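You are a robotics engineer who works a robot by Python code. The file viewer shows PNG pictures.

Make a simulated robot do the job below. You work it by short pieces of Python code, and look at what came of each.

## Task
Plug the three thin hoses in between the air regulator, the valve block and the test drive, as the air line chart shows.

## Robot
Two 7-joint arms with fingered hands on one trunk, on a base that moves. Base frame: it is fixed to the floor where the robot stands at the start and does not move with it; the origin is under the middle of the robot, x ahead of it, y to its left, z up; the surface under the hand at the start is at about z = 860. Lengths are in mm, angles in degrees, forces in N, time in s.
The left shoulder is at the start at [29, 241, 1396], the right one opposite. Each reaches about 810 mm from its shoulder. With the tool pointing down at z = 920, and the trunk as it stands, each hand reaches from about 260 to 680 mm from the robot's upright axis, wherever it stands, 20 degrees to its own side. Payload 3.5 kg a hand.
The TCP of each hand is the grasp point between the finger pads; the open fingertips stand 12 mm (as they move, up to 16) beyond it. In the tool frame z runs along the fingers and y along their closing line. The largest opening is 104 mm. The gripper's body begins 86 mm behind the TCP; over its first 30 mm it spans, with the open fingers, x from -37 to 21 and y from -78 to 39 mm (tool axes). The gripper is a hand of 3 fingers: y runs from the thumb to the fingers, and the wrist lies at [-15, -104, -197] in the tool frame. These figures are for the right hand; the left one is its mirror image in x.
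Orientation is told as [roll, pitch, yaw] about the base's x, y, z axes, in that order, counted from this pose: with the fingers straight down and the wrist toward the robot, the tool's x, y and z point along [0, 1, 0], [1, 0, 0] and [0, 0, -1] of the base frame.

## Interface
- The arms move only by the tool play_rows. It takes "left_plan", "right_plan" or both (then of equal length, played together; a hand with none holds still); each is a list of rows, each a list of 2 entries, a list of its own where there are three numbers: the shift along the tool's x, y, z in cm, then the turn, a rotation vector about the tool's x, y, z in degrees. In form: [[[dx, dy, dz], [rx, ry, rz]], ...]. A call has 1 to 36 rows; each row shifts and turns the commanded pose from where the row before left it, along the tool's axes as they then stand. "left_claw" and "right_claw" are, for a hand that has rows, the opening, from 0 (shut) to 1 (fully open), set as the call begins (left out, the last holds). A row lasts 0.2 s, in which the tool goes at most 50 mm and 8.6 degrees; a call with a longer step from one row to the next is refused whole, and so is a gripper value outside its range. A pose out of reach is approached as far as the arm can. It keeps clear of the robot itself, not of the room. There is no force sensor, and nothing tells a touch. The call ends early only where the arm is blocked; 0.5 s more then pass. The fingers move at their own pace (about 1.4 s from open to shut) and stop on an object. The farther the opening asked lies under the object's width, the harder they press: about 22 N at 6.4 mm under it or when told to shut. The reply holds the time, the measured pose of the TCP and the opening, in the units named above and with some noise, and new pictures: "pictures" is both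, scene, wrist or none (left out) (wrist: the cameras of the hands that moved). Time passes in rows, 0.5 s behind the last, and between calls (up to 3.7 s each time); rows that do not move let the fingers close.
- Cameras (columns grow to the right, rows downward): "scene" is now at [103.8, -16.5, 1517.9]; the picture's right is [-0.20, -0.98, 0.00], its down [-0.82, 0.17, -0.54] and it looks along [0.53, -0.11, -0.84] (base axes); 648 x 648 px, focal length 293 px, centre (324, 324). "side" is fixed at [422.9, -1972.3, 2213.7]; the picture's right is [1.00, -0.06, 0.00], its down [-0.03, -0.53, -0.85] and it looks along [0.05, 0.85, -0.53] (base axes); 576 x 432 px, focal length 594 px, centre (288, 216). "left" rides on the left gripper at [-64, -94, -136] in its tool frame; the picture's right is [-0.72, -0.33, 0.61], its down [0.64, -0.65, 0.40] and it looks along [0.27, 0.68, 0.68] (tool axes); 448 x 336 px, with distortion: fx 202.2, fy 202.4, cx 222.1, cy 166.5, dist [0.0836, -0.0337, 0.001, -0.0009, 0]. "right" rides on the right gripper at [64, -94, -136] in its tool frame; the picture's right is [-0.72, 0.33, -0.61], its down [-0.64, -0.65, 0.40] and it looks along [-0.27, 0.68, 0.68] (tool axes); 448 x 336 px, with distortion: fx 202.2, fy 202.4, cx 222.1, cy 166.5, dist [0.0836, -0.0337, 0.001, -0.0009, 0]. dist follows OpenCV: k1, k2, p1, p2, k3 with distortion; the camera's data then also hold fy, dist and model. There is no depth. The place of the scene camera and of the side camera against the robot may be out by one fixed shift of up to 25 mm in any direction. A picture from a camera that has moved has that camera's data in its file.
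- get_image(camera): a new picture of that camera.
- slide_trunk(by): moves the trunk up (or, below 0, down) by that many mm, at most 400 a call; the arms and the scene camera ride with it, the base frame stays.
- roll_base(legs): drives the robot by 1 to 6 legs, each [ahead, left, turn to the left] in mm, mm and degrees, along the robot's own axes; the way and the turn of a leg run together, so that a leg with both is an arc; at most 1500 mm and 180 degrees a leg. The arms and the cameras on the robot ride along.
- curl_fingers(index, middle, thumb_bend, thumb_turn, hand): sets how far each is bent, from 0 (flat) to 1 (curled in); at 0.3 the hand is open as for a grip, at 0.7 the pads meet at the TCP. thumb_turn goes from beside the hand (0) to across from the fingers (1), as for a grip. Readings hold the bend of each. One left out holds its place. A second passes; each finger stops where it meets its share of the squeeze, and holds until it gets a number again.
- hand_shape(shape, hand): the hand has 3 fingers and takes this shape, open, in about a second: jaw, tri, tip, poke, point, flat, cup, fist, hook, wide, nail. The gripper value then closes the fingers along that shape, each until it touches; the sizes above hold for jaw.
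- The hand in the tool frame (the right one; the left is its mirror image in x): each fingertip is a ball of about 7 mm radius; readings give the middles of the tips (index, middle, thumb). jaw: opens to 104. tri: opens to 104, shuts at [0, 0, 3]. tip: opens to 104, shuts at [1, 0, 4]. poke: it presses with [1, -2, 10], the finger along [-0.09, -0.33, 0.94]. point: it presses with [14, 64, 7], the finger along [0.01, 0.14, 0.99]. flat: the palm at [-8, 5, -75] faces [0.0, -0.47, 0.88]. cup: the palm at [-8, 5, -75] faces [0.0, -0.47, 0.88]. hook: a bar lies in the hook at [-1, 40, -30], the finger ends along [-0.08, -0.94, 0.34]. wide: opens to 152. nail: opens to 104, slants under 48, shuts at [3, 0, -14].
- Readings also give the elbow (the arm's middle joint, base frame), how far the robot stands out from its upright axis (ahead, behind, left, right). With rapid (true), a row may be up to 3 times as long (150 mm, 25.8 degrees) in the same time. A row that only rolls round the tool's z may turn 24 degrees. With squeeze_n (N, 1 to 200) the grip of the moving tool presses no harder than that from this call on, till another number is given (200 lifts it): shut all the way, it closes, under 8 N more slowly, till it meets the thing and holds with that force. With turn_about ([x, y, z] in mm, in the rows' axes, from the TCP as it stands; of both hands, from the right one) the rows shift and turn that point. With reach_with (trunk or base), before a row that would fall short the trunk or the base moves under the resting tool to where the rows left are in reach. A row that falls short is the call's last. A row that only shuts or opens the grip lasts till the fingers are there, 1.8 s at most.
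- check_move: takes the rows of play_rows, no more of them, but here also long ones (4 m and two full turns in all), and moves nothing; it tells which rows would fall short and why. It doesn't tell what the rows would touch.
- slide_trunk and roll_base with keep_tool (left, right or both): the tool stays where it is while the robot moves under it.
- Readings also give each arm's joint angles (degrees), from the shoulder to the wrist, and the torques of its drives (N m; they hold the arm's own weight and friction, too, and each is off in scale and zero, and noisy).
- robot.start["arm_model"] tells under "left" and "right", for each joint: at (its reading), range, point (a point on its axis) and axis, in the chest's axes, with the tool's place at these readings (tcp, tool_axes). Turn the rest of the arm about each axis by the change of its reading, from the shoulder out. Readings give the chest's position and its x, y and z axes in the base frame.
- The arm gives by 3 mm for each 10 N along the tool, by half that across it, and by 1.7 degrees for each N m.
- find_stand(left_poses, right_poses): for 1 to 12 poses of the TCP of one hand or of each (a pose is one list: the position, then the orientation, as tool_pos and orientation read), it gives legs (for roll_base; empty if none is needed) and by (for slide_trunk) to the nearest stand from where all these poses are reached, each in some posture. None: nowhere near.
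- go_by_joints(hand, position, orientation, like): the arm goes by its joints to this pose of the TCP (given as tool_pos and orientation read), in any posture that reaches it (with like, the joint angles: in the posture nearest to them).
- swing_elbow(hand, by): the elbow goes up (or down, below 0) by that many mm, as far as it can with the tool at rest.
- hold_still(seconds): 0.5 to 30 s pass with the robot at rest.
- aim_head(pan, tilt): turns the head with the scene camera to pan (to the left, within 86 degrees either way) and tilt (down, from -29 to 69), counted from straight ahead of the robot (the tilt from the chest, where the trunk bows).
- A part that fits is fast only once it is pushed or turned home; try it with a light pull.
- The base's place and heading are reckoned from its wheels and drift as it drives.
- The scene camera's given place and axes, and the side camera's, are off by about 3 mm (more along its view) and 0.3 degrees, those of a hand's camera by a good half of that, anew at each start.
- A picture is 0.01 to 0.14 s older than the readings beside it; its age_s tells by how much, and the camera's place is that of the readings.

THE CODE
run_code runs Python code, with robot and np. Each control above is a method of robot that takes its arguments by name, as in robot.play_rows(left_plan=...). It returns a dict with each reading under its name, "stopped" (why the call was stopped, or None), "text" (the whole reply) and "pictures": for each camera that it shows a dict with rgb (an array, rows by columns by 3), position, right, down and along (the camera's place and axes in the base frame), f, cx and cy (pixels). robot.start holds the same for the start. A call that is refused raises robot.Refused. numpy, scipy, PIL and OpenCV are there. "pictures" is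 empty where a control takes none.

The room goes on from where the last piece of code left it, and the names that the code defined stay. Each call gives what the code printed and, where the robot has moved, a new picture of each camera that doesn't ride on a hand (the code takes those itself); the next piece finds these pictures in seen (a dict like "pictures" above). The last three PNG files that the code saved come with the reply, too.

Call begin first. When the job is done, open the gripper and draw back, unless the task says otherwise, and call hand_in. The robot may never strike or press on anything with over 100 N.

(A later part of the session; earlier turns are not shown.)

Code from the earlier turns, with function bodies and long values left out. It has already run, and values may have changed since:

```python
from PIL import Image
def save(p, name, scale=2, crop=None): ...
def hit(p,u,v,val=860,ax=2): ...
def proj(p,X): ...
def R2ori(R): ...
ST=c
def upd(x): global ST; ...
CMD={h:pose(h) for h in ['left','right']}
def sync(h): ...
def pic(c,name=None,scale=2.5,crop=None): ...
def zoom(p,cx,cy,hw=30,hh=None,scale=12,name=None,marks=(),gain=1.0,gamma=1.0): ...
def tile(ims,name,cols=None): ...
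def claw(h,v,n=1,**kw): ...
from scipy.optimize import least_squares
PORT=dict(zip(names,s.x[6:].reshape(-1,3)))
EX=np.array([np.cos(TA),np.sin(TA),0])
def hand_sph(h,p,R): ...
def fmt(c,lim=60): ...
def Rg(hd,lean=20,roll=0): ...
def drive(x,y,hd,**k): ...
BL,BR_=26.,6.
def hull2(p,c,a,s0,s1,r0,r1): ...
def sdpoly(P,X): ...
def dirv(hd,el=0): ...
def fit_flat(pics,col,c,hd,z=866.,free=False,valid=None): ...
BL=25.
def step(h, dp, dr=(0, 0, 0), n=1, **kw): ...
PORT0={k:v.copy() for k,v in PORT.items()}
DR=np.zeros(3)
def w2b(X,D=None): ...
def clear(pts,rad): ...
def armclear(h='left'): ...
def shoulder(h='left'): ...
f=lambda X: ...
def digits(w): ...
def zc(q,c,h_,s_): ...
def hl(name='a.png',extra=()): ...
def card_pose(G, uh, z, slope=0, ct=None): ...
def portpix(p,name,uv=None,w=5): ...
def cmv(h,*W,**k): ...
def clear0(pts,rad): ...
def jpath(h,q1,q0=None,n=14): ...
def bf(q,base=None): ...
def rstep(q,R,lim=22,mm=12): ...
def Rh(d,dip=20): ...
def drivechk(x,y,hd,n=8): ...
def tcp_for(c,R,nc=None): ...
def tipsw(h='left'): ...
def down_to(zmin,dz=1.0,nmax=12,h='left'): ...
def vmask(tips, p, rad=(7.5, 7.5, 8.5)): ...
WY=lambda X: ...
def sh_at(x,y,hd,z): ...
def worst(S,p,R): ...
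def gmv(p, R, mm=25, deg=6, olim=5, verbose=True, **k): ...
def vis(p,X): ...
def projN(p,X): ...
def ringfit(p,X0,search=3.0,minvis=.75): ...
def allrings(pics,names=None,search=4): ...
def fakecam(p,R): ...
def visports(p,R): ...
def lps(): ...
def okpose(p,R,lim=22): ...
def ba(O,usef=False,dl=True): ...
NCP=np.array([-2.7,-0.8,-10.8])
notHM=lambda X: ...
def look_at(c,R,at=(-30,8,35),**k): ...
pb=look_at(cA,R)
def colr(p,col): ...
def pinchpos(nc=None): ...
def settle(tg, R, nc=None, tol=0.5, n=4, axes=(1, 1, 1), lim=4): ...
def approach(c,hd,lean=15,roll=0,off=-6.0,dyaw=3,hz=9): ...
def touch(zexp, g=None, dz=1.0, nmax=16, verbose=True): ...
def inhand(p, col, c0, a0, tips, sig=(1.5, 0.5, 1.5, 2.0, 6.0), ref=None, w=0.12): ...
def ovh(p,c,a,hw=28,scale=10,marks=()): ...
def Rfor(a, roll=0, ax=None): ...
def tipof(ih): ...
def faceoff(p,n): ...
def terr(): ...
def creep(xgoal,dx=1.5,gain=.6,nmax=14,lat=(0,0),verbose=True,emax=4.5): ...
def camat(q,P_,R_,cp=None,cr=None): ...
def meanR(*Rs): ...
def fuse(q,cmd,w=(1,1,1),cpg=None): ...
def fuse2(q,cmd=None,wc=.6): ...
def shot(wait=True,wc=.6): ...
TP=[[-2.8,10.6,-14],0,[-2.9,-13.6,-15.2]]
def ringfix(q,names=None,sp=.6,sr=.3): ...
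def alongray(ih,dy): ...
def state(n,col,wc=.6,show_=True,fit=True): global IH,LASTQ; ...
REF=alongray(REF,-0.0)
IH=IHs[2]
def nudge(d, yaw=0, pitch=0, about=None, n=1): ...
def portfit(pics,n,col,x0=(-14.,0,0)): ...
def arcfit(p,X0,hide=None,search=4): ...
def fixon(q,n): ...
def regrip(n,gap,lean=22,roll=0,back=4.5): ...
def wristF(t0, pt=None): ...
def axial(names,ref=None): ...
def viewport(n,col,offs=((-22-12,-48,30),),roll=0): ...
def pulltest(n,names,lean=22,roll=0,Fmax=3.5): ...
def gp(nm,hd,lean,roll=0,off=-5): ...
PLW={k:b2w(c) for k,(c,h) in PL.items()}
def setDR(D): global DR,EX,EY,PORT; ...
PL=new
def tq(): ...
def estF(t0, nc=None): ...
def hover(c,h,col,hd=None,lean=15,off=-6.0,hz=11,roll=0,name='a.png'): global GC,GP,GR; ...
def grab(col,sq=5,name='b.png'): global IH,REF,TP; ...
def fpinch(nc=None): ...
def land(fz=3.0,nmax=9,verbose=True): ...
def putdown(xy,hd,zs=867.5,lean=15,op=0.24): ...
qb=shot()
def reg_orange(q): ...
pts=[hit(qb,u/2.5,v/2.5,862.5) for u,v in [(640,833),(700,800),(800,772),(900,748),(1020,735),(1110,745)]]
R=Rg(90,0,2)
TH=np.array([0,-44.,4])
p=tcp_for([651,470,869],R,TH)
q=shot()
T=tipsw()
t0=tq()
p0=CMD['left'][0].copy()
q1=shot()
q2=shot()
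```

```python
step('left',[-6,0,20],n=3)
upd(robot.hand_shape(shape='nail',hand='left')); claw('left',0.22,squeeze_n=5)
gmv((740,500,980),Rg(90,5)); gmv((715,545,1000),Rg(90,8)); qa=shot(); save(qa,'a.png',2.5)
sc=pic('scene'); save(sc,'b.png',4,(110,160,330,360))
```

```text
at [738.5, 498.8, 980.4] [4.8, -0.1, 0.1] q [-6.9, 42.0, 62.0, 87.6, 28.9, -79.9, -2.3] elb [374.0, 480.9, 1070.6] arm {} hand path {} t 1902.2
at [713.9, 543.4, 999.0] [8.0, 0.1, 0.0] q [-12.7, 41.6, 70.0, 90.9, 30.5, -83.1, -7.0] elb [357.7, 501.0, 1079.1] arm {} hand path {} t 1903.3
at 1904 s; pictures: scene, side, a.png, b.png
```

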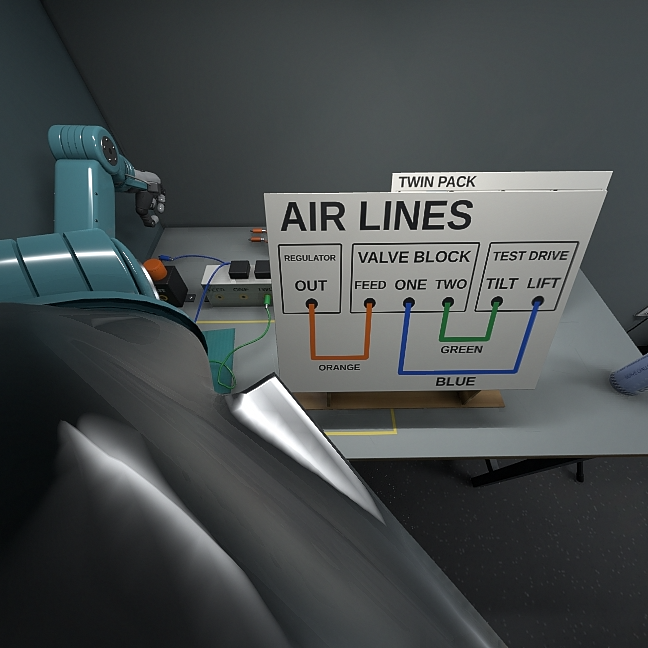

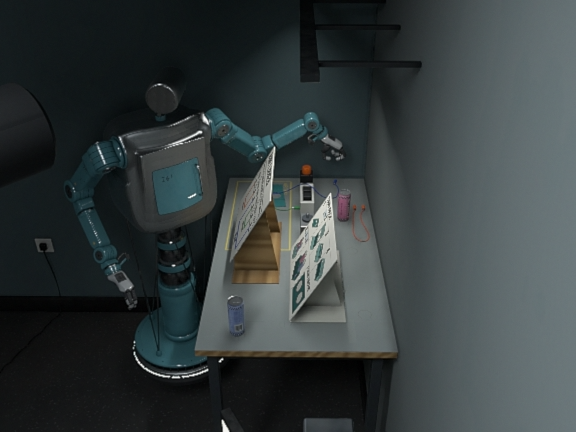

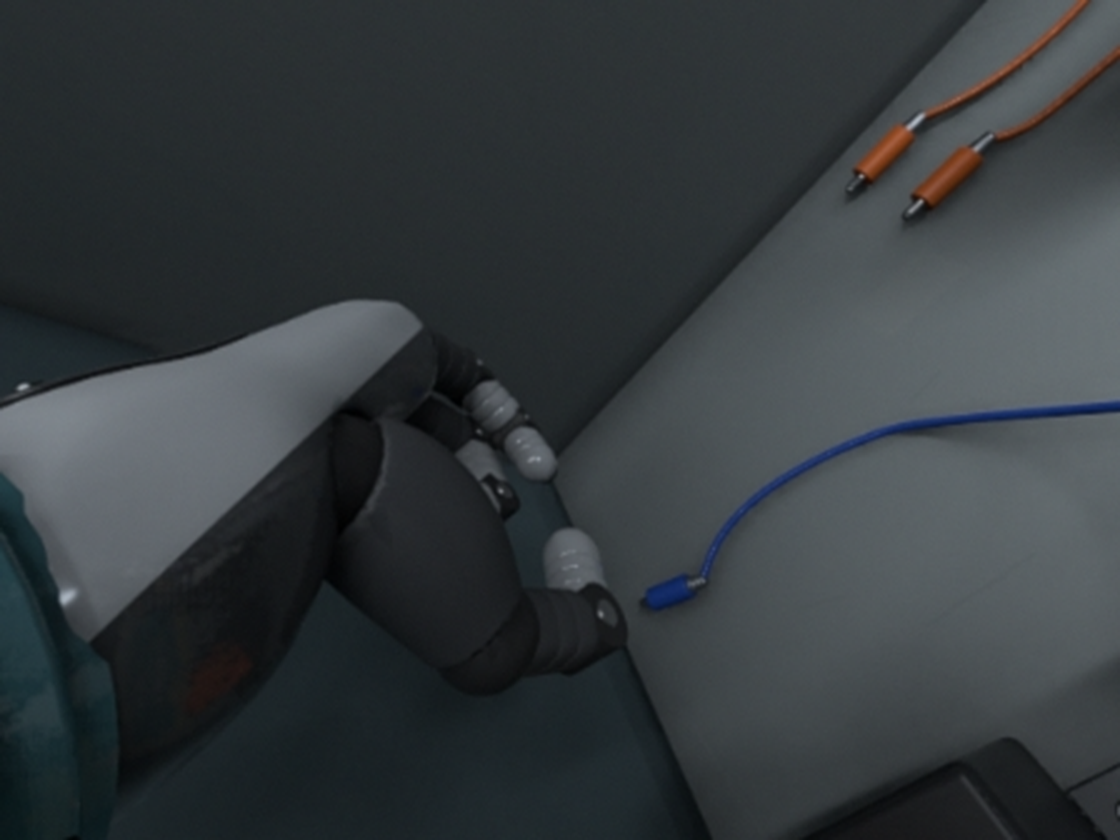

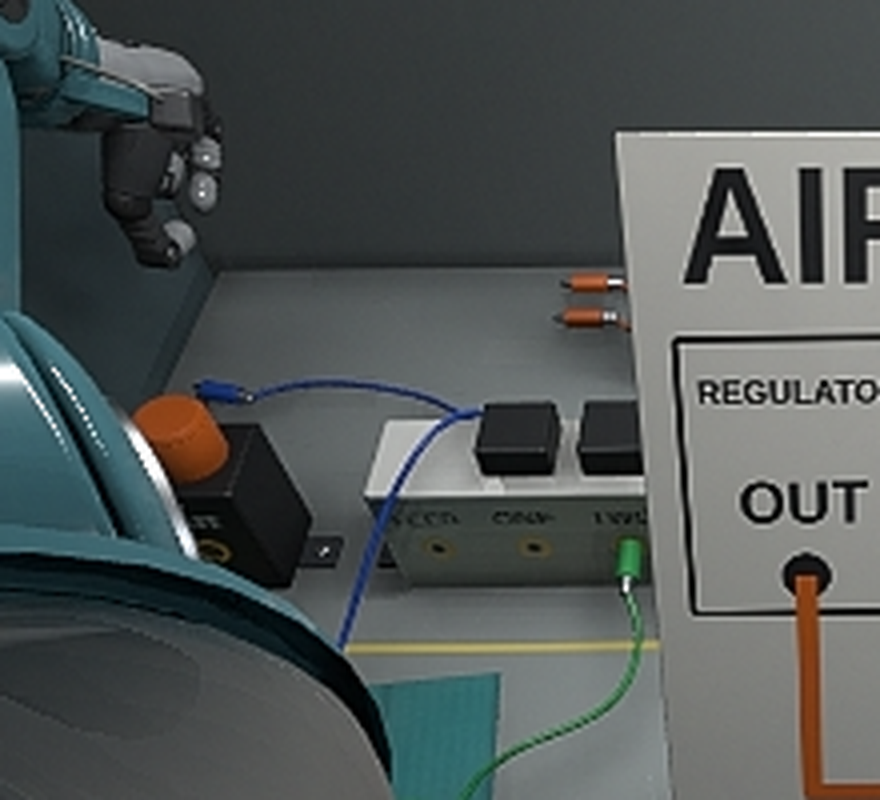

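```python
cb1,hb1=fit_flat([qa],'blue',hit(qa,268,237,866),85,valid=notHM); print(cb1,hb1,'wall',hit(qa,250,248,860),hit(qa,283,330,860)); PL['b1']=(cb1,hb1)
for hd in (85,95,100,105,110):
    print(hd,[(lean,fmt({k:v for k,v in clear(*hand_sph('left',*gp('b1',hd,lean,0,-3))).items() if k!='table'},35)) for lean in (15,20,25)],worst(shoulder(),*gp('b1',hd,20,0,-3)))
```

```text
[731.68 593.73 866.  ] 75.19663825307784 wall [737.63 631.89 860.  ] [640.17 636.56 860.  ]
85 [(15, {'reg': 0, 'lwall': 24}), (20, {'reg': -1}), (25, {'valve': 33, 'reg': -2})] (np.float64(16.84169623621574), np.float64(518.2395647171315))
95 [(15, {'reg': 16, 'lwall': 33}), (20, {'valve': 33, 'reg': 17}), (25, {'valve': 23, 'reg': 14})] (np.float64(22.777400209067252), np.float64(516.8157506151218))
100 [(15, {'reg': 19, 'lwall': 30}), (20, {'valve': 32, 'reg': 20, 'lwall': 32}), (25, {'valve': 24, 'reg': 17, 'lwall': 34})] (np.float64(26.7750973282446), np.float64(517.5430814152505))
105 [(15, {'reg': 22, 'lwall': 27}), (20, {'valve': 35, 'reg': 22, 'lwall': 29}), (25, {'valve': 29, 'reg': 22, 'lwall': 31})] (np.float64(31.46157123882527), np.float64(519.2213762978253))
110 [(15, {'reg': 25, 'lwall': 24}), (20, {'reg': 26, 'lwall': 26}), (25, {'reg': 27, 'lwall': 28})] (np.float64(36.84910326455024), np.float64(521.8287718317542))
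at 1904 s; pictures: none, as the robot has not moved
```

```python
claw('left',0.25)
R=Rg(98,16); gmv((735,570,965),R)
hover(cb1,hb1,'blue',hd=98,lean=16,off=-2)
```

```text
at [734.5, 568.0, 965.1] [15.9, 0.1, 7.8] q [-10.6, 42.8, 62.1, 83.2, 18.1, -75.7, -0.1] elb [370.3, 492.2, 1077.5] arm {} hand path {} t 1905.2
at [730.1, 597.1, 868.3] [15.9, 0.2, 7.8] q [-9.4, 38.8, 59.7, 67.5, 17.4, -57.3, -4.0] elb [357.8, 482.0, 1060.8] arm {'reg': 36} hand path {'reg': 25, 'lwall': 31, 'table': 25} t 1907.9
plug [731.7  593.88 866.  ] 73.2 pinch->goal [  0.66   0.56 -11.13] cmd-P [ 0.7   0.42 -0.11]
at 1908 s; pictures: scene, side, a.png
```

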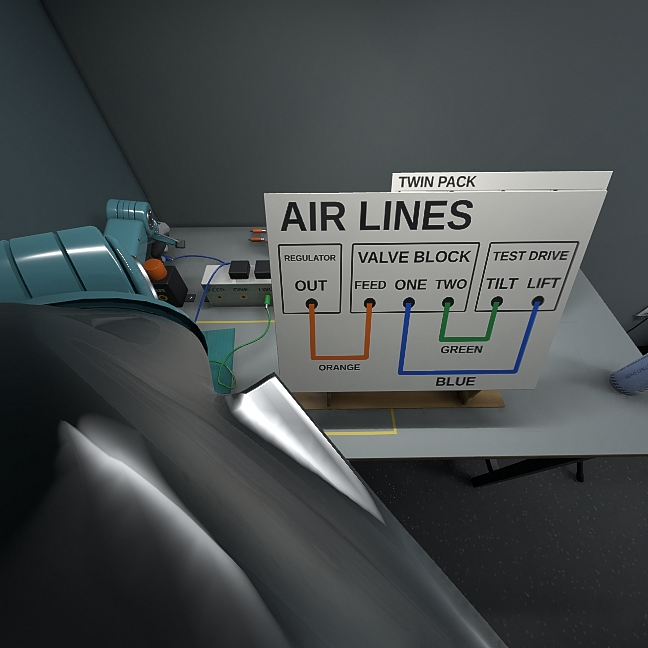

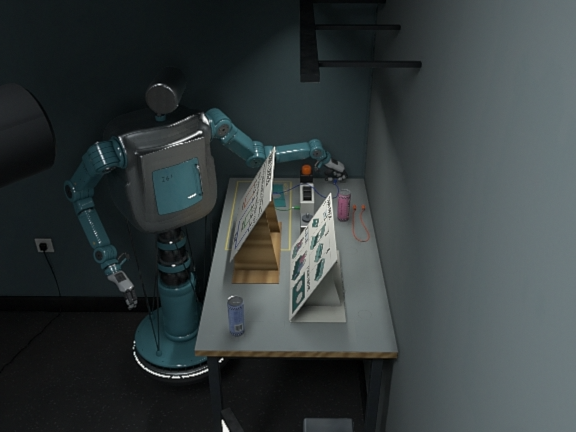

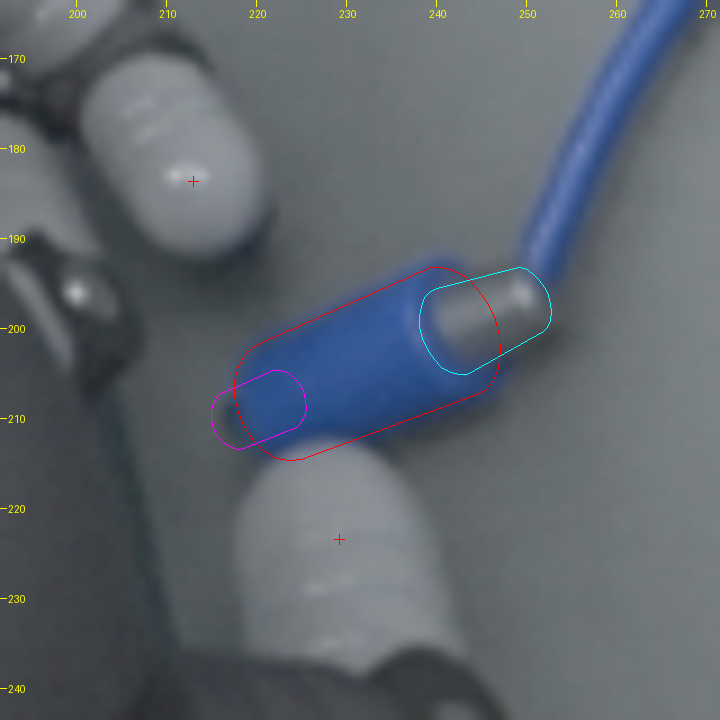

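```python
ok=land(); print(ok)
if ok:
    GC=(GC[0],88); grab('blue')
```

```text
dz 0.5 pinch [730.76 592.36 865.86] F [-1.39 -0.63  1.8 ]
   dz -0.5 pinch [731.11 592.22 865.85] F [-0.31 -0.49  0.71]
   dz -1.5 pinch [731.13 591.61 864.67] F [-1.04 -1.16 -0.96]
   dz -2.5 pinch [731.24 591.4  864.75] F [ 0.06 -0.14 -1.81]
   dz -3.5 pinch [731.33 591.53 864.57] F [-0.71  0.31 -2.75]
   dz -4.5 pinch [731.89 591.6  864.03] F [-2.04 -1.31 -3.32]
True
closed w 10.9 in hand (array([  0.2 ,  -0.13, -11.85]), array([0.95, 0.15, 0.27])) tips [-3.5, 10.7, -15.3] [-2.9, -13.4, -15.7]
lifted w 9.5 (array([ -0.08,  -0.81, -11.45]), array([0.97, 0.13, 0.19]), array([-0.2 , -0.61,  0.64, -1.34, -4.85]))
at 1917 s; pictures: scene, side, b.png
```

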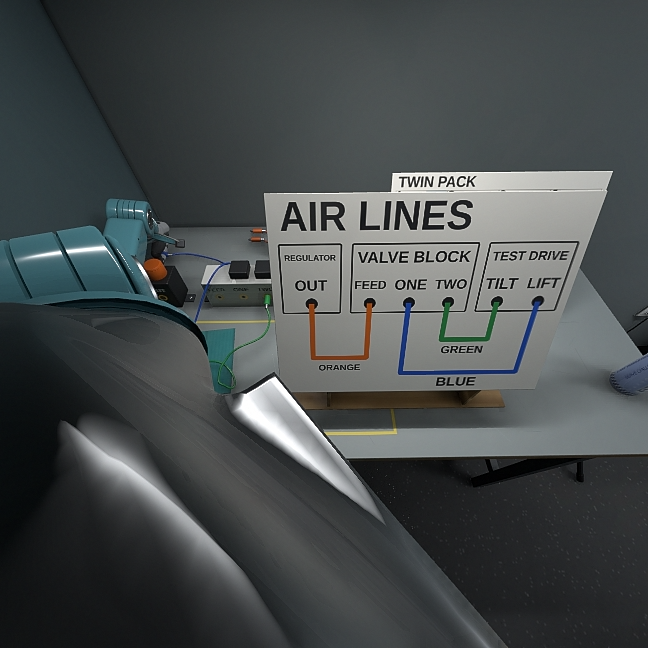

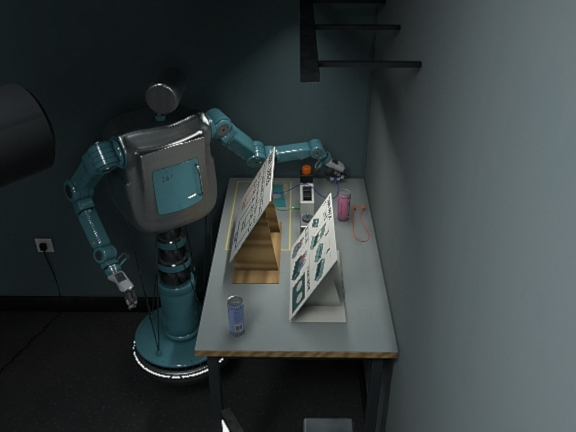

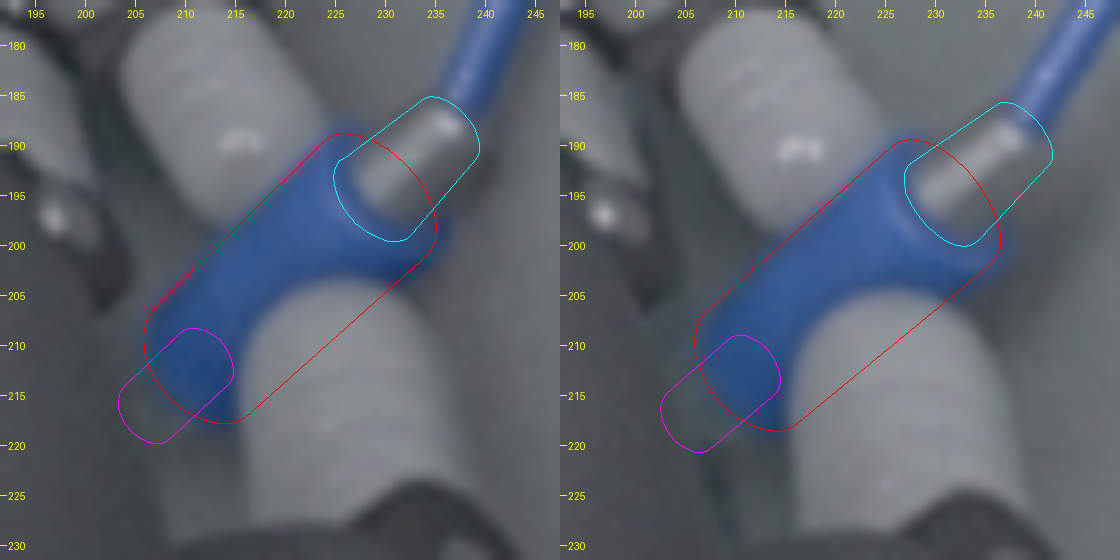

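```python
R=CMD['left'][1]
gmv((730,570,960),R,mm=15); gmv((660,500,1080),Rg(80,15),mm=18)
upd(robot.slide_trunk(by=57,keep_tool='left')); sync('left'); sync('right'); print(fmt(armclear(),100))
drive(-40,95,-27,keep_tool='left'); print(fmt(armclear(),100))
gmv((560,490,1170),Rg(80,15),mm=18)
q=shot(); print(ST['left_gripper_width'],inhand(q,'blue',*IH[:2],TP,ref=REF)); save(q,'a.png',2.2)
sc=pic('scene'); save(sc,'b.png',4,(170,150,390,380))
```

```text
at [728.4, 570.3, 958.3] [15.8, 0.0, 7.8] q [-11.1, 41.4, 62.6, 83.9, 17.8, -75.2, -0.4] elb [362.1, 492.9, 1072.5] arm {} hand path {'reg': 34, 'lwall': 34, 'table': 38} t 1919.6
at [659.3, 502.0, 1080.8] [14.7, -0.1, -9.9] q [-16.6, 41.6, 74.6, 113.7, 34.7, -100.2, -8.2] elb [351.5, 511.3, 1079.0] arm {} hand path {} t 1923.4
{'lwall': 70}
left [657.5, 497.6, 1083.0] [14.7, 0.0, -9.9] w 9.5 q [21.8, 54.8, 17.5, 76.7, 35.9, -75.1, -11.6] elb [284.5, 482.1, 1184.4]
right [-36.7, -220.0, 733.8] [0.0, -9.9, -26.6] w 20.8 q [-47.5, 9.6, 0.7, 97.6, -18.5, -0.5, 28.0] elb [-329.1, -84.0, 1122.0]
 base [-40.3, 93.4, -27.2] chest [-28.2, 86.0, 1333.4] [0.89, -0.4533, -0.0484] out [499.0, 242.0, 703.0, 343.0] t 1928.9
{'lwall': 99}
at [560.2, 492.2, 1169.8] [15.3, 0.0, -10.1] q [5.5, 56.0, 40.0, 105.3, 40.9, -97.3, -5.9] elb [240.3, 512.2, 1179.2] arm {} hand path {} t 1931.9
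9.5 (array([ -0.35,  -0.8 , -11.43]), array([0.97, 0.13, 0.19]), array([-0.47, -0.61,  0.65, -1.15, -4.54]))
at 1932 s; pictures: scene, side, a.png, b.png
```

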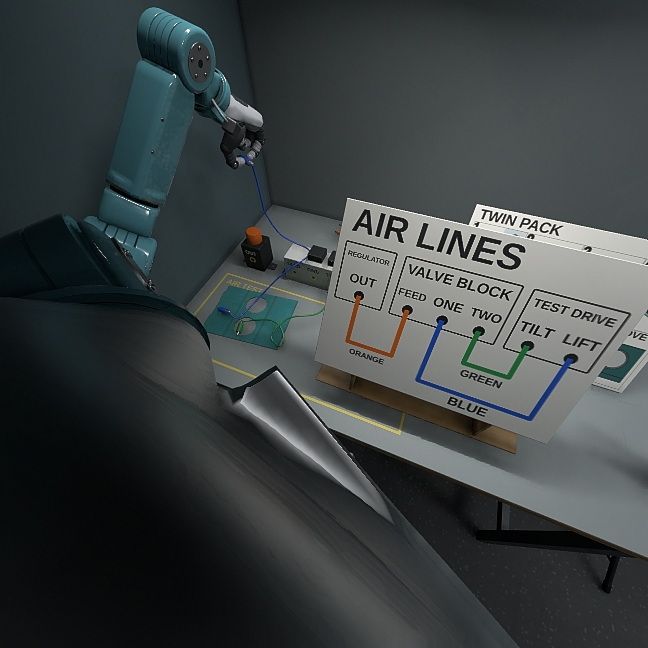

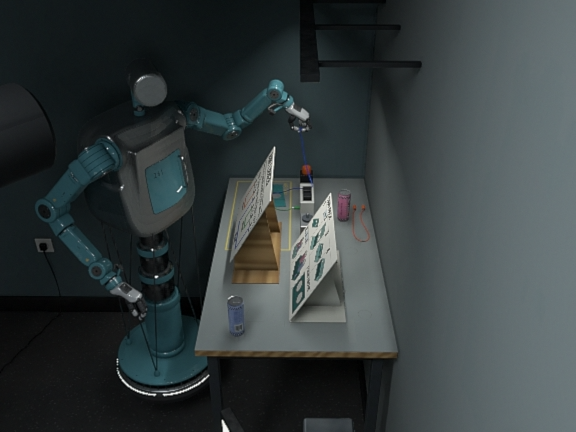

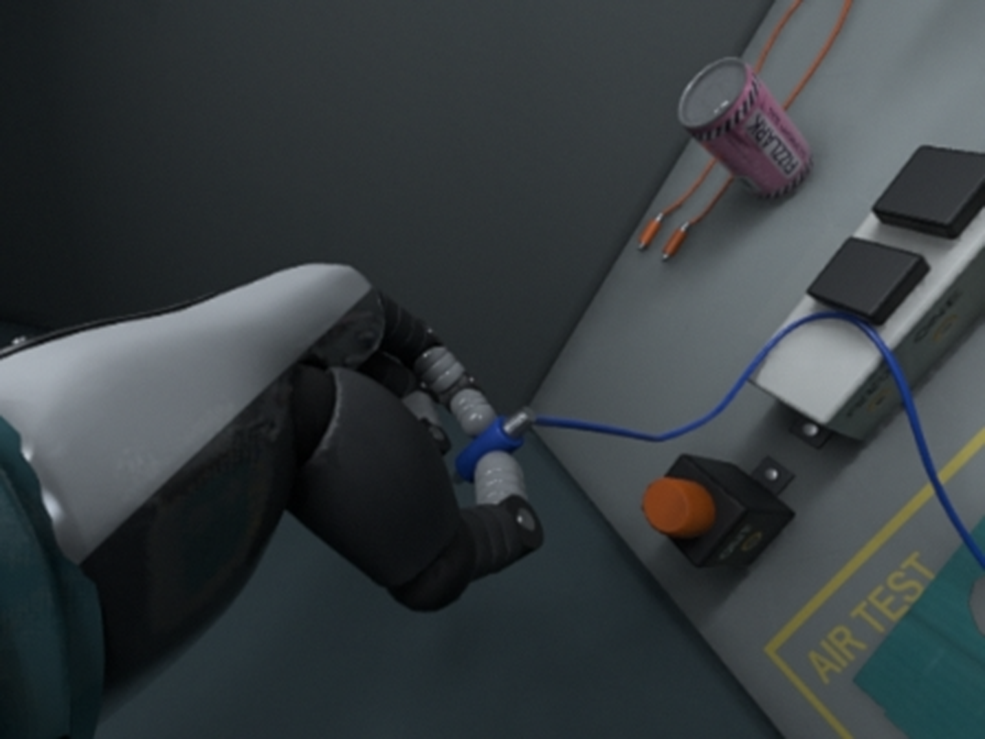

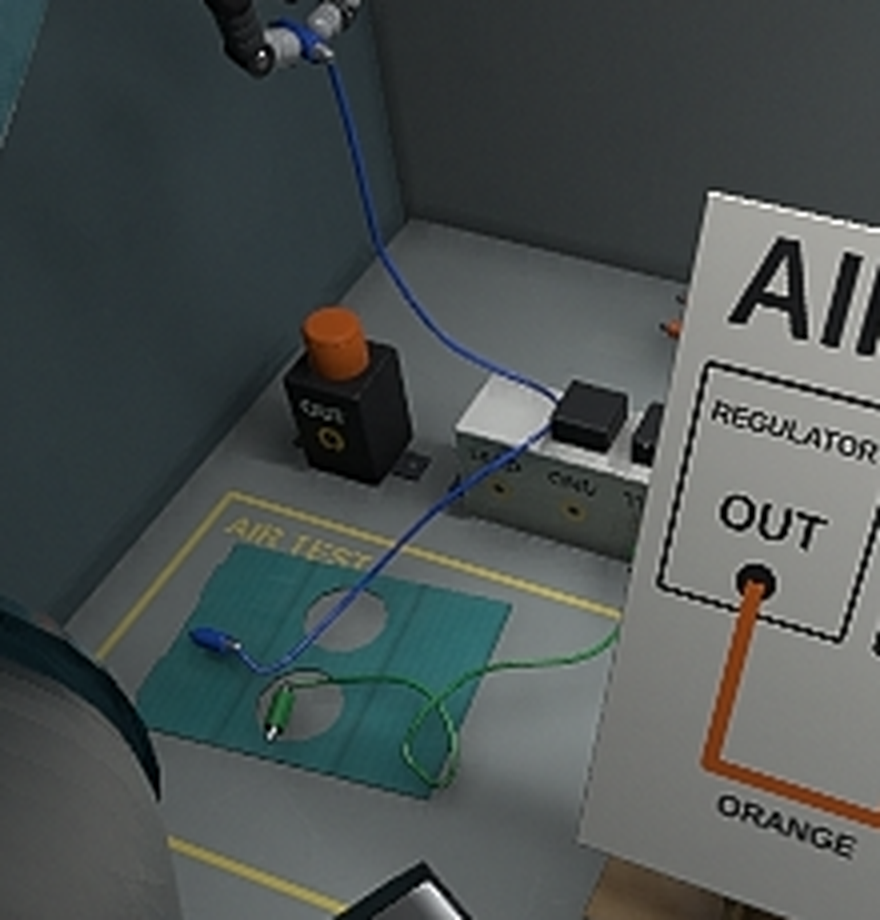

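```python
gmv((480,480,1185),Rg(70,15),mm=15)
gmv((400,460,1150),Rg(60,15),mm=15)
q=shot(); print(ST['left_gripper_width']); save(q,'a.png',2.2)
sc=pic('scene'); save(sc,'b.png',4,(150,150,390,400))
```

```text
at [479.5, 481.3, 1184.2] [15.3, 0.1, -20.1] q [-13.0, 52.7, 60.9, 121.7, 55.7, -102.3, -9.1] elb [183.2, 533.0, 1171.5] arm {'lwall': 46} hand path {} t 1935.1
at [400.6, 461.0, 1149.7] [15.3, -0.1, -29.9] q [-28.4, 39.1, 73.6, 136.5, 66.4, -98.3, -16.4] elb [101.7, 528.8, 1145.0] arm {} hand path {} t 1939.1
8.1
at 1940 s; pictures: scene, side, a.png, b.png
```

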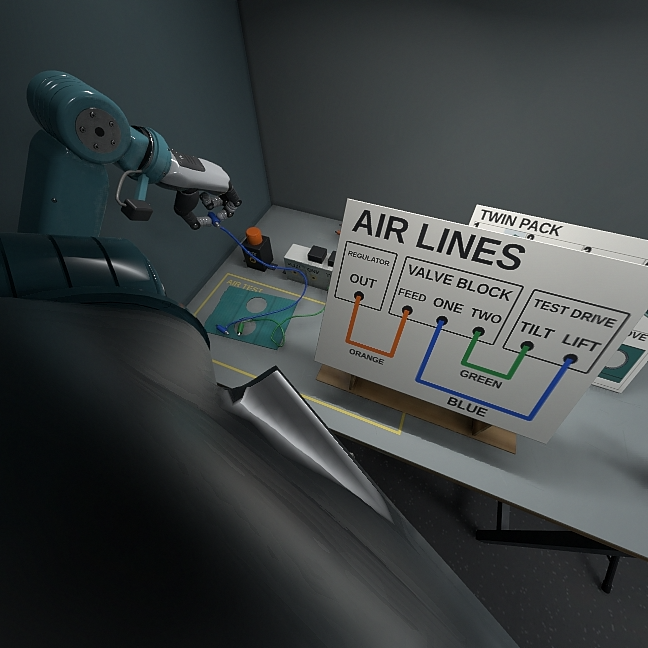

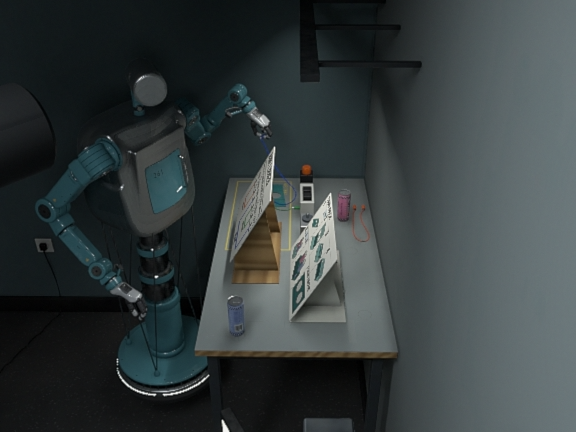

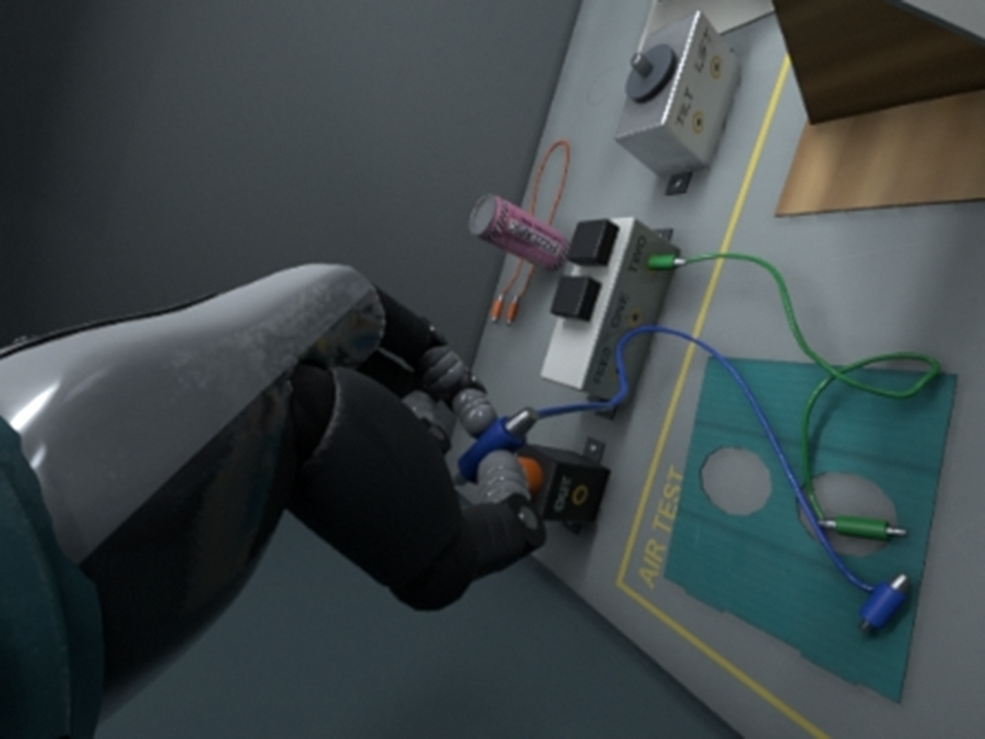

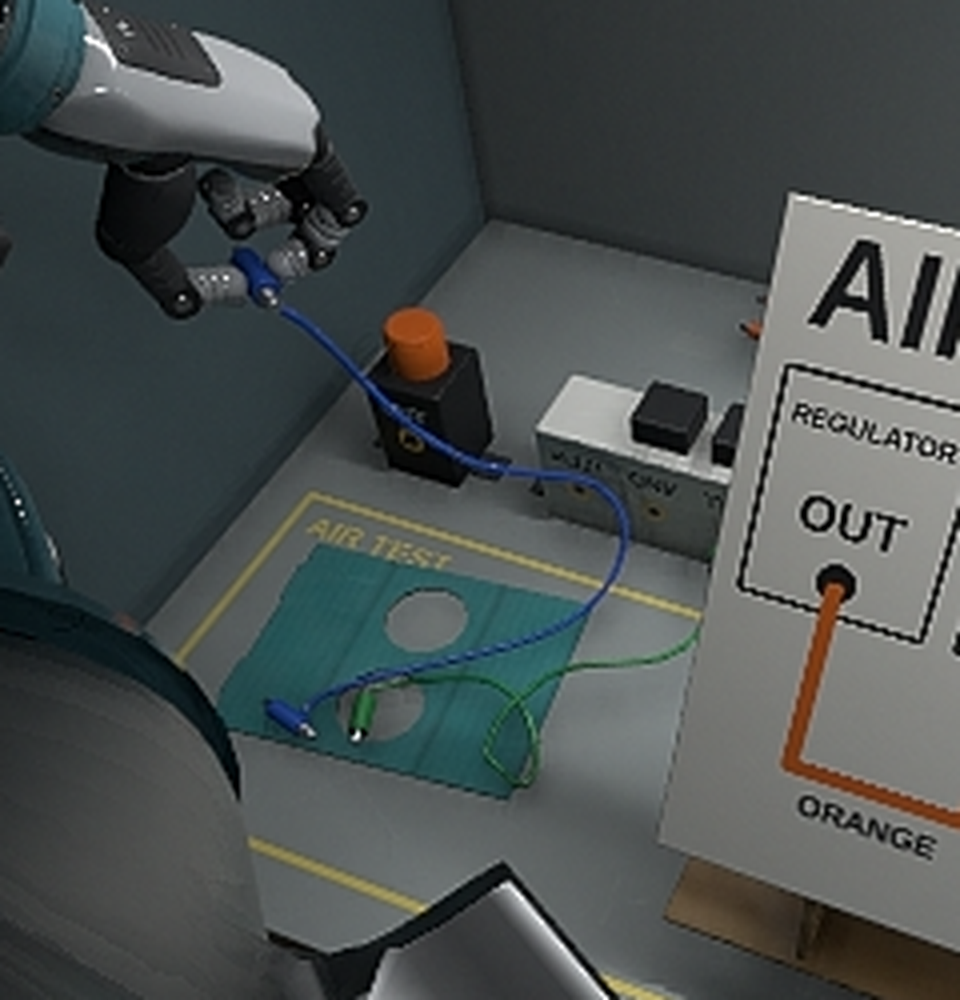

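```python
gmv((390,440,1050),Rg(45,13),mm=15)
gmv((400,420,960),Rg(15,12),mm=15,deg=4)
q=shot(); print(ST['left_gripper_width'],inhand(q,'blue',*IH[:2],TP,ref=REF)); save(q,'a.png',2.2)
sc=pic('scene'); save(sc,'b.png',5,(180,220,360,380))
```

```text
at [390.3, 440.3, 1048.2] [13.2, 0.1, -45.1] q [-32.0, 26.2, 62.4, 130.9, 66.3, -85.3, -40.5] elb [47.6, 490.4, 1110.8] arm {} hand path {} t 1942.7
at [399.3, 421.6, 958.0] [12.4, 0.1, -74.8] q [-30.4, 30.4, 48.7, 110.9, 77.3, -81.0, -76.7] elb [70.7, 498.2, 1115.8] arm {} hand path {} t 1945.8
8.1 (array([ 0.42, -0.76, -9.92]), array([0.9 , 0.14, 0.41]), array([ 0.09, -0.59,  1.5 , -0.76,  8.29]))
at 1946 s; pictures: scene, side, a.png, b.png
```

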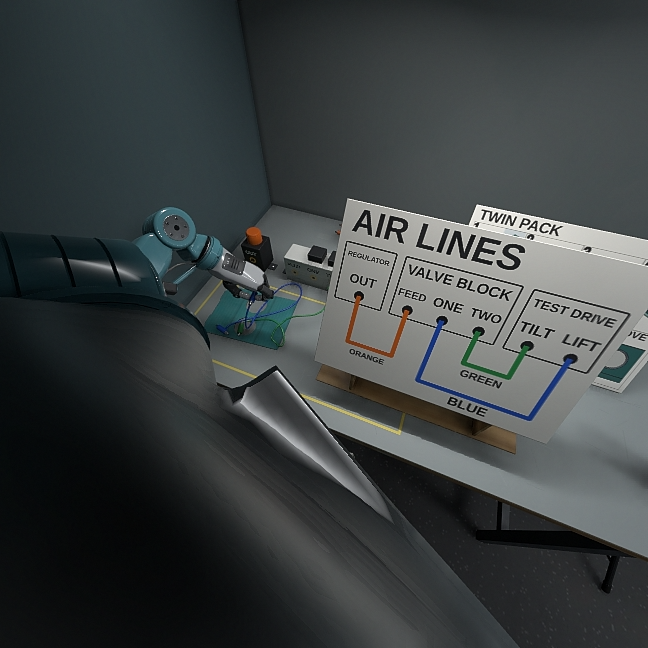

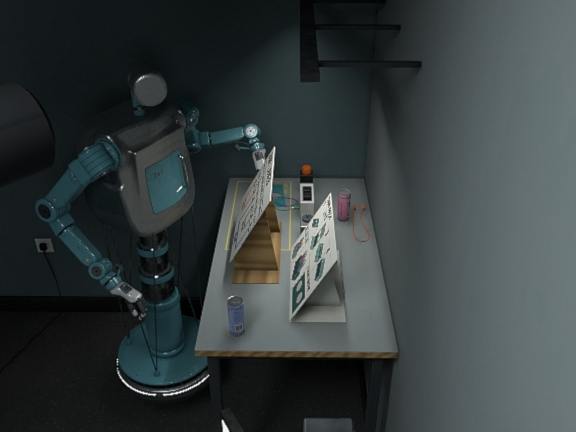

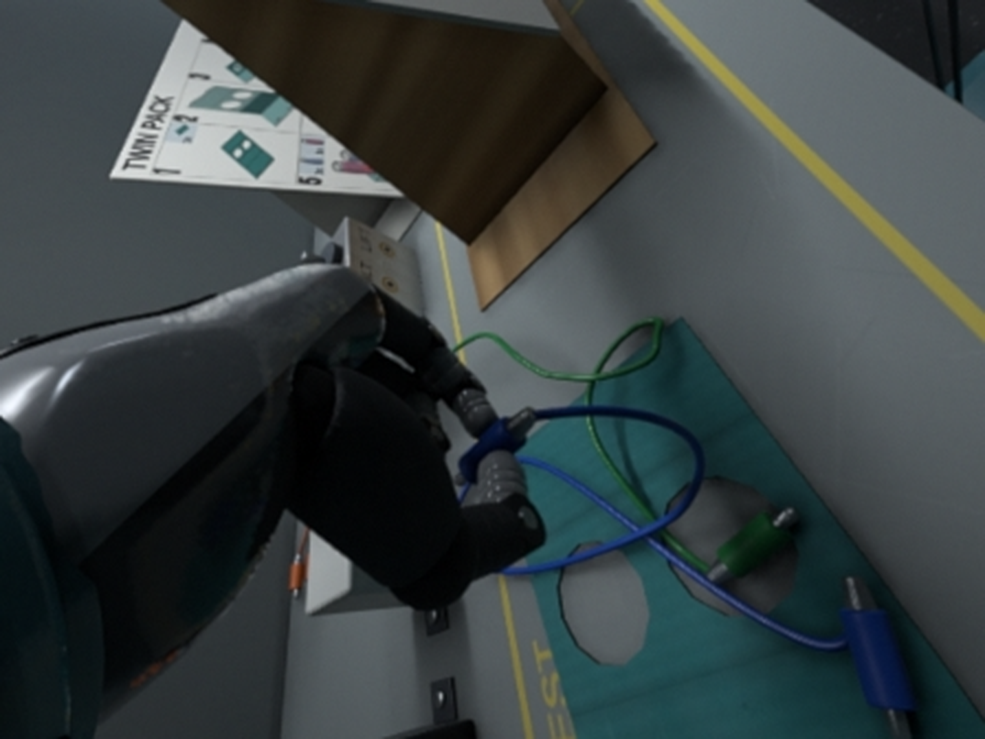

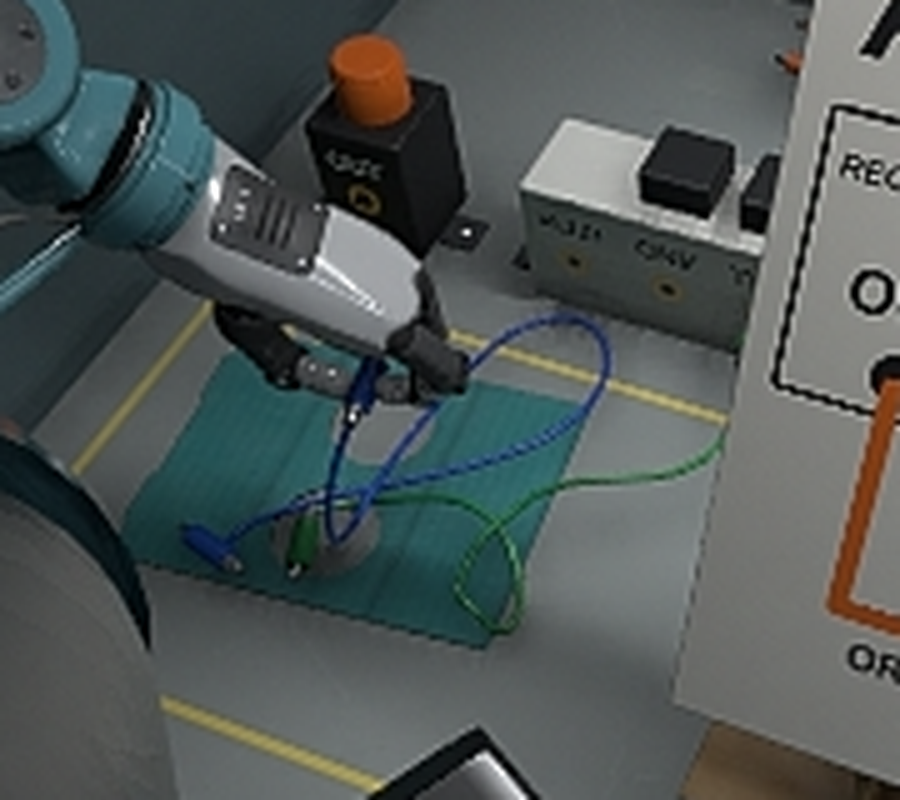

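```python
def reg_rings(pics,names,search=6,head=False):
    O=allrings(pics,names,search); print([(i,n,(uv-proj(p,PORT[n])).round(1),round(s,2)) for i,n,p,uv,s in O])
    D0=DR.copy(); Xm=np.mean([PORT0[o[1]] for o in O],0)
    def mk(x):
        D=D0+[0,0,x[2]]; return D+np.r_[(w2b(Xm,D0)-w2b(Xm,D))[:2]+x[:2],0]
    s=least_squares(lambda x:np.r_[np.concatenate([np.array(proj(p,w2b(PORT0[n],mk(x))))-uv for i,n,p,uv,s in O]),x[2]*(1 if head else 30)],np.zeros(3))
    setDR(mk(s.x)); print('shift',s.x,'res',s.fun)
q0=q; IH=inhand(q,'blue',*IH[:2],TP,ref=REF)
R=Rfor(IH[1]); print(R2ori(R))
gmv(tcp_for(PORT['ONE']-55*EX+[0,-10,45],R,tipof(IH)),R,mm=15,deg=4); q1=shot()
gmv(tcp_for(PORT['ONE']-14*EX,R,tipof(IH)),R,mm=12,deg=4); q2=shot()
reg_rings([q0,q1,q2],['LIFT','TILT','ONE','FEED'],head=True)
for q in (q1,q2): print(inhand(q,'blue',*IH[:2],TP,ref=REF,sig=(1.5,.5,1.5,2,10)))
IH=inhand(q2,'blue',*IH[:2],TP,ref=REF,sig=(1.5,.5,1.5,2,10))
ovh(q2,*IH[:2],hw=32,marks=[proj(q2,PORT['ONE'])]).save('a.png'); save(q2,'b.png',2.2)
```

```text
[ 24.13   0.   -82.72]
at [489.9, 341.7, 934.4] [24.2, -0.1, -82.7] q [-14.3, 32.3, 30.1, 104.0, 67.3, -70.2, -83.1] elb [134.8, 470.1, 1087.6] arm {} hand path {} t 1949.4
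at [531.7, 352.1, 889.3] [24.1, -0.2, -82.6] q [-5.2, 33.7, 24.4, 86.2, 68.8, -65.8, -93.2] elb [170.2, 452.9, 1086.8] arm {} hand path {'valve': 23} t 1951.5
[(1, 'LIFT', array([-1. ,  0.7]), np.float64(0.35)), (1, 'TILT', array([-0.9,  0.6]), np.float64(0.42)), (1, 'FEED', array([1.2, 0.6]), np.float64(1.27)), (2, 'LIFT', array([-1.7,  0.6]), np.float64(0.33)), (2, 'TILT', array([-1.6,  0.5]), np.float64(0.47)), (2, 'FEED', array([0.2, 0.9]), np.float64(1.66))]
shift [0.86 0.5  0.42] res [ 0.77  0.15  0.65  0.19 -0.75 -0.11  1.4   0.53  1.37  0.44  0.24 -0.32  0.42]
(array([ 0.35, -1.23, -9.96]), array([0.95, 0.11, 0.29]), array([ 0.1 , -0.97,  1.83, -2.53,  1.33]))
(array([ 0.25, -0.95, -9.66]), array([0.95, 0.1 , 0.29]), array([ 0.01, -0.67,  2.13, -2.91,  1.05]))
at 1952 s; pictures: scene, side, a.png, b.png
```

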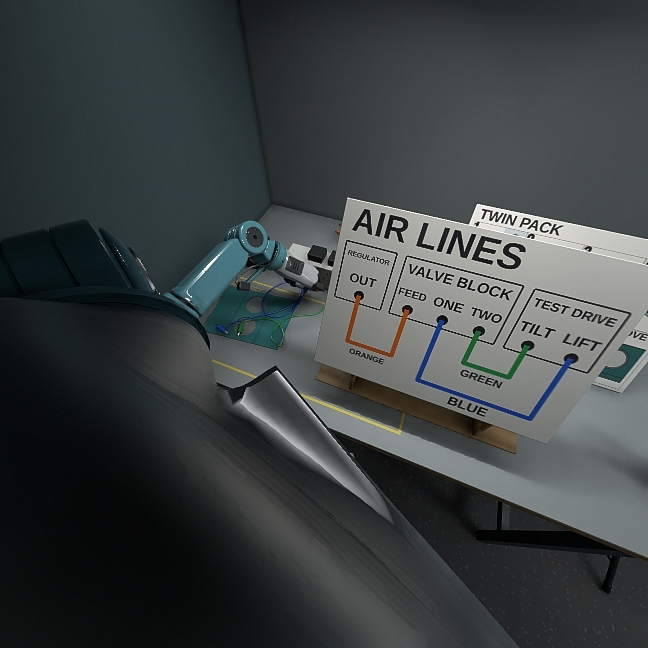

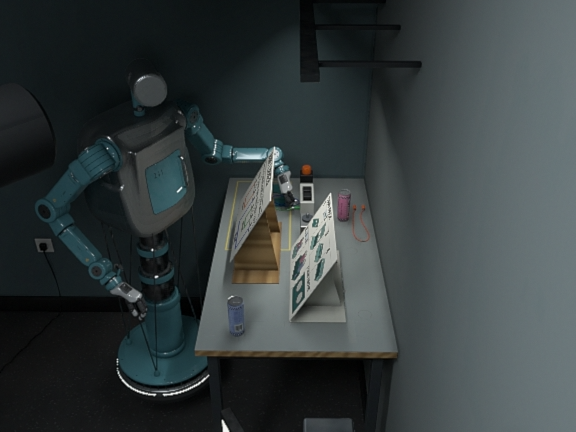

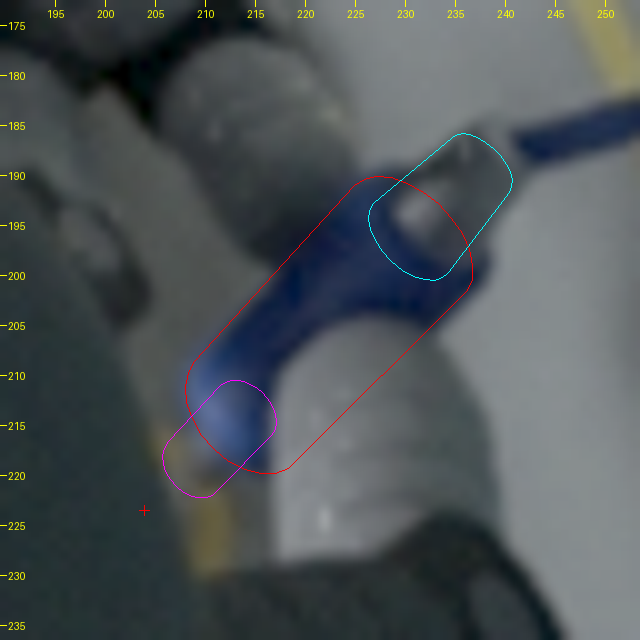

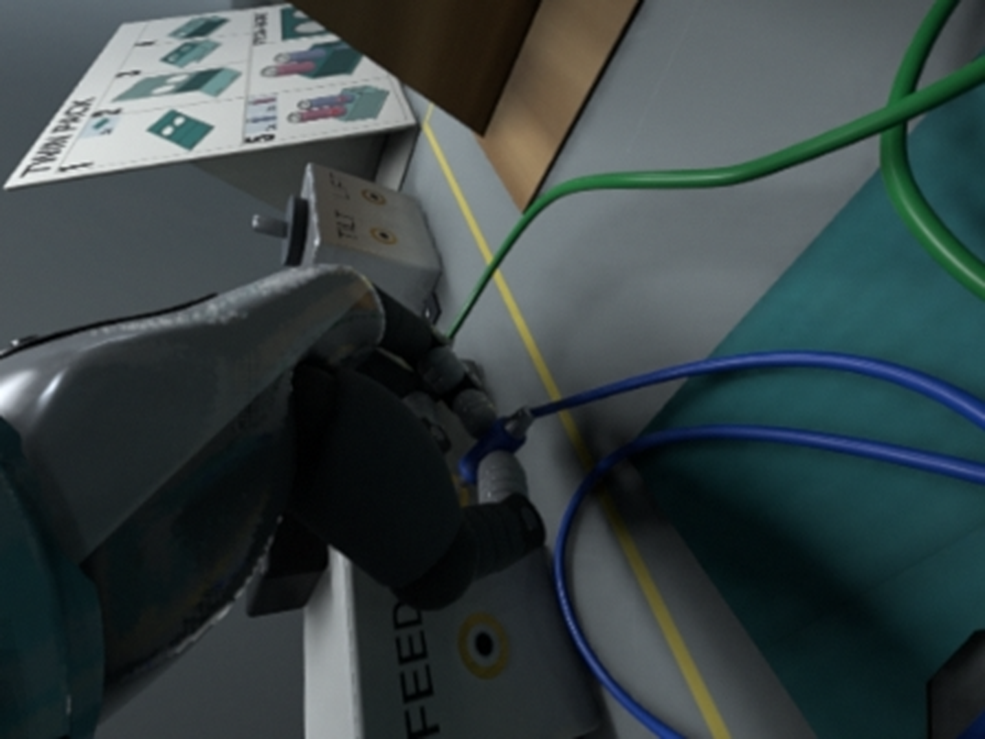

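```python
from scipy.spatial import cKDTree
def chroma(p,col):
    a=p['rgb'].astype(float);R,G,B=a[...,0],a[...,1],a[...,2]
    return {'green':G-(0.15*R+0.85*B),'blue':B-(R+G)/2,'orange':R-(G+B)/2}[col]
def plugres(p,col,c0,a0,valid=None):
    C=chroma(p,col); m=proj(p,c0).round().astype(int); yy,xx=np.mgrid[max(m[1]-45,0):min(m[1]+46,C.shape[0]),max(m[0]-45,0):min(m[0]+46,C.shape[1])]
    X=np.c_[xx.ravel(),yy.ravel()].astype(float); v=C[yy.ravel(),xx.ravel()]
    sd=sdpoly(hull2(p,c0,a0,-BL/2,BL/2,BR_,BR_),X)
    ok=(sd<5.5)&(sdpoly(hull2(p,c0,a0,-BL/2-16,-BL/2,4,4.5),X)>1.2)
    if valid is not None: ok&=valid(X)
    X,v,sd=X[ok],v[ok],sd[ok]
    lo=np.median(v[sd>3]); top=np.percentile(v[sd<0],60)
    I=(sd<-1.8)&(v-lo>.25*(top-lo))
    if I.sum()<6: I=(sd<0)&(v>=top)
    k=min(6,I.sum()); hi=v[I][cKDTree(X[I]).query(X,k=k)[1]].reshape(len(X),-1).mean(1)
    al=np.clip((v-lo)/np.maximum(hi-lo,.3*(top-lo)),0,1)
    return lambda c,a,L=BL,r=BR_: al-1/(1+np.exp(np.clip(sdpoly(hull2(p,c,a,-L/2,L/2,r,r),X)/0.65,-30,30)))
# size check on clean views
for nm,q,col,c,h in (('green',fuse2(pb),'green',np.array([455.2,428,867.5]),-13.5),('b1',qa,'blue',cb1,hb1),('o1',qb,'orange',*PL['o1']),('o2',qb,'orange',*PL['o2'])):
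    F=plugres(q,col,c,dirv(h),notHM); s=least_squares(lambda x:F(np.r_[x[:2],c[2]],dirv(x[2]),x[3],x[4]),np.r_[c[:2],h,BL,BR_],loss='soft_l1',f_scale=.3); print(nm,s.x)
for q in (q0,q1,q2): ih=inhand(q,'blue',*IH[:2],TP,ref=REF,sig=(1.5,.5,1.5,2,10)); print(ih,tipof(ih))
ovh(q2,*ih[:2],hw=32,marks=[proj(q2,PORT['ONE'])]).save('a.png')
```

```text
green [455.73 427.32 -12.77  23.61   6.27]
b1 [731.9  593.46  75.14  24.42   5.93]
o1 [807.06 355.26  90.56  24.55   6.11]
o2 [846.11 355.9   90.43  24.72   6.18]
(array([-15.02, -20.07, -30.83]), array([ 0.97,  0.2 , -0.11]), array([-14.56, -20.1 , -17.96,   3.19, -22.41])) [  5.91 -15.75 -33.17]
(array([ 0.55, -0.7 , -9.07]), array([0.96, 0.1 , 0.26]), array([ 0.33, -0.42,  2.83, -2.77, -0.78])) [21.21  1.5  -3.53]
(array([ 0.11, -0.86, -9.4 ]), array([0.96, 0.09, 0.26]), array([-0.1 , -0.56,  2.49, -3.31, -0.76])) [20.79  1.15 -3.86]
at 1952 s; pictures: a.png
```

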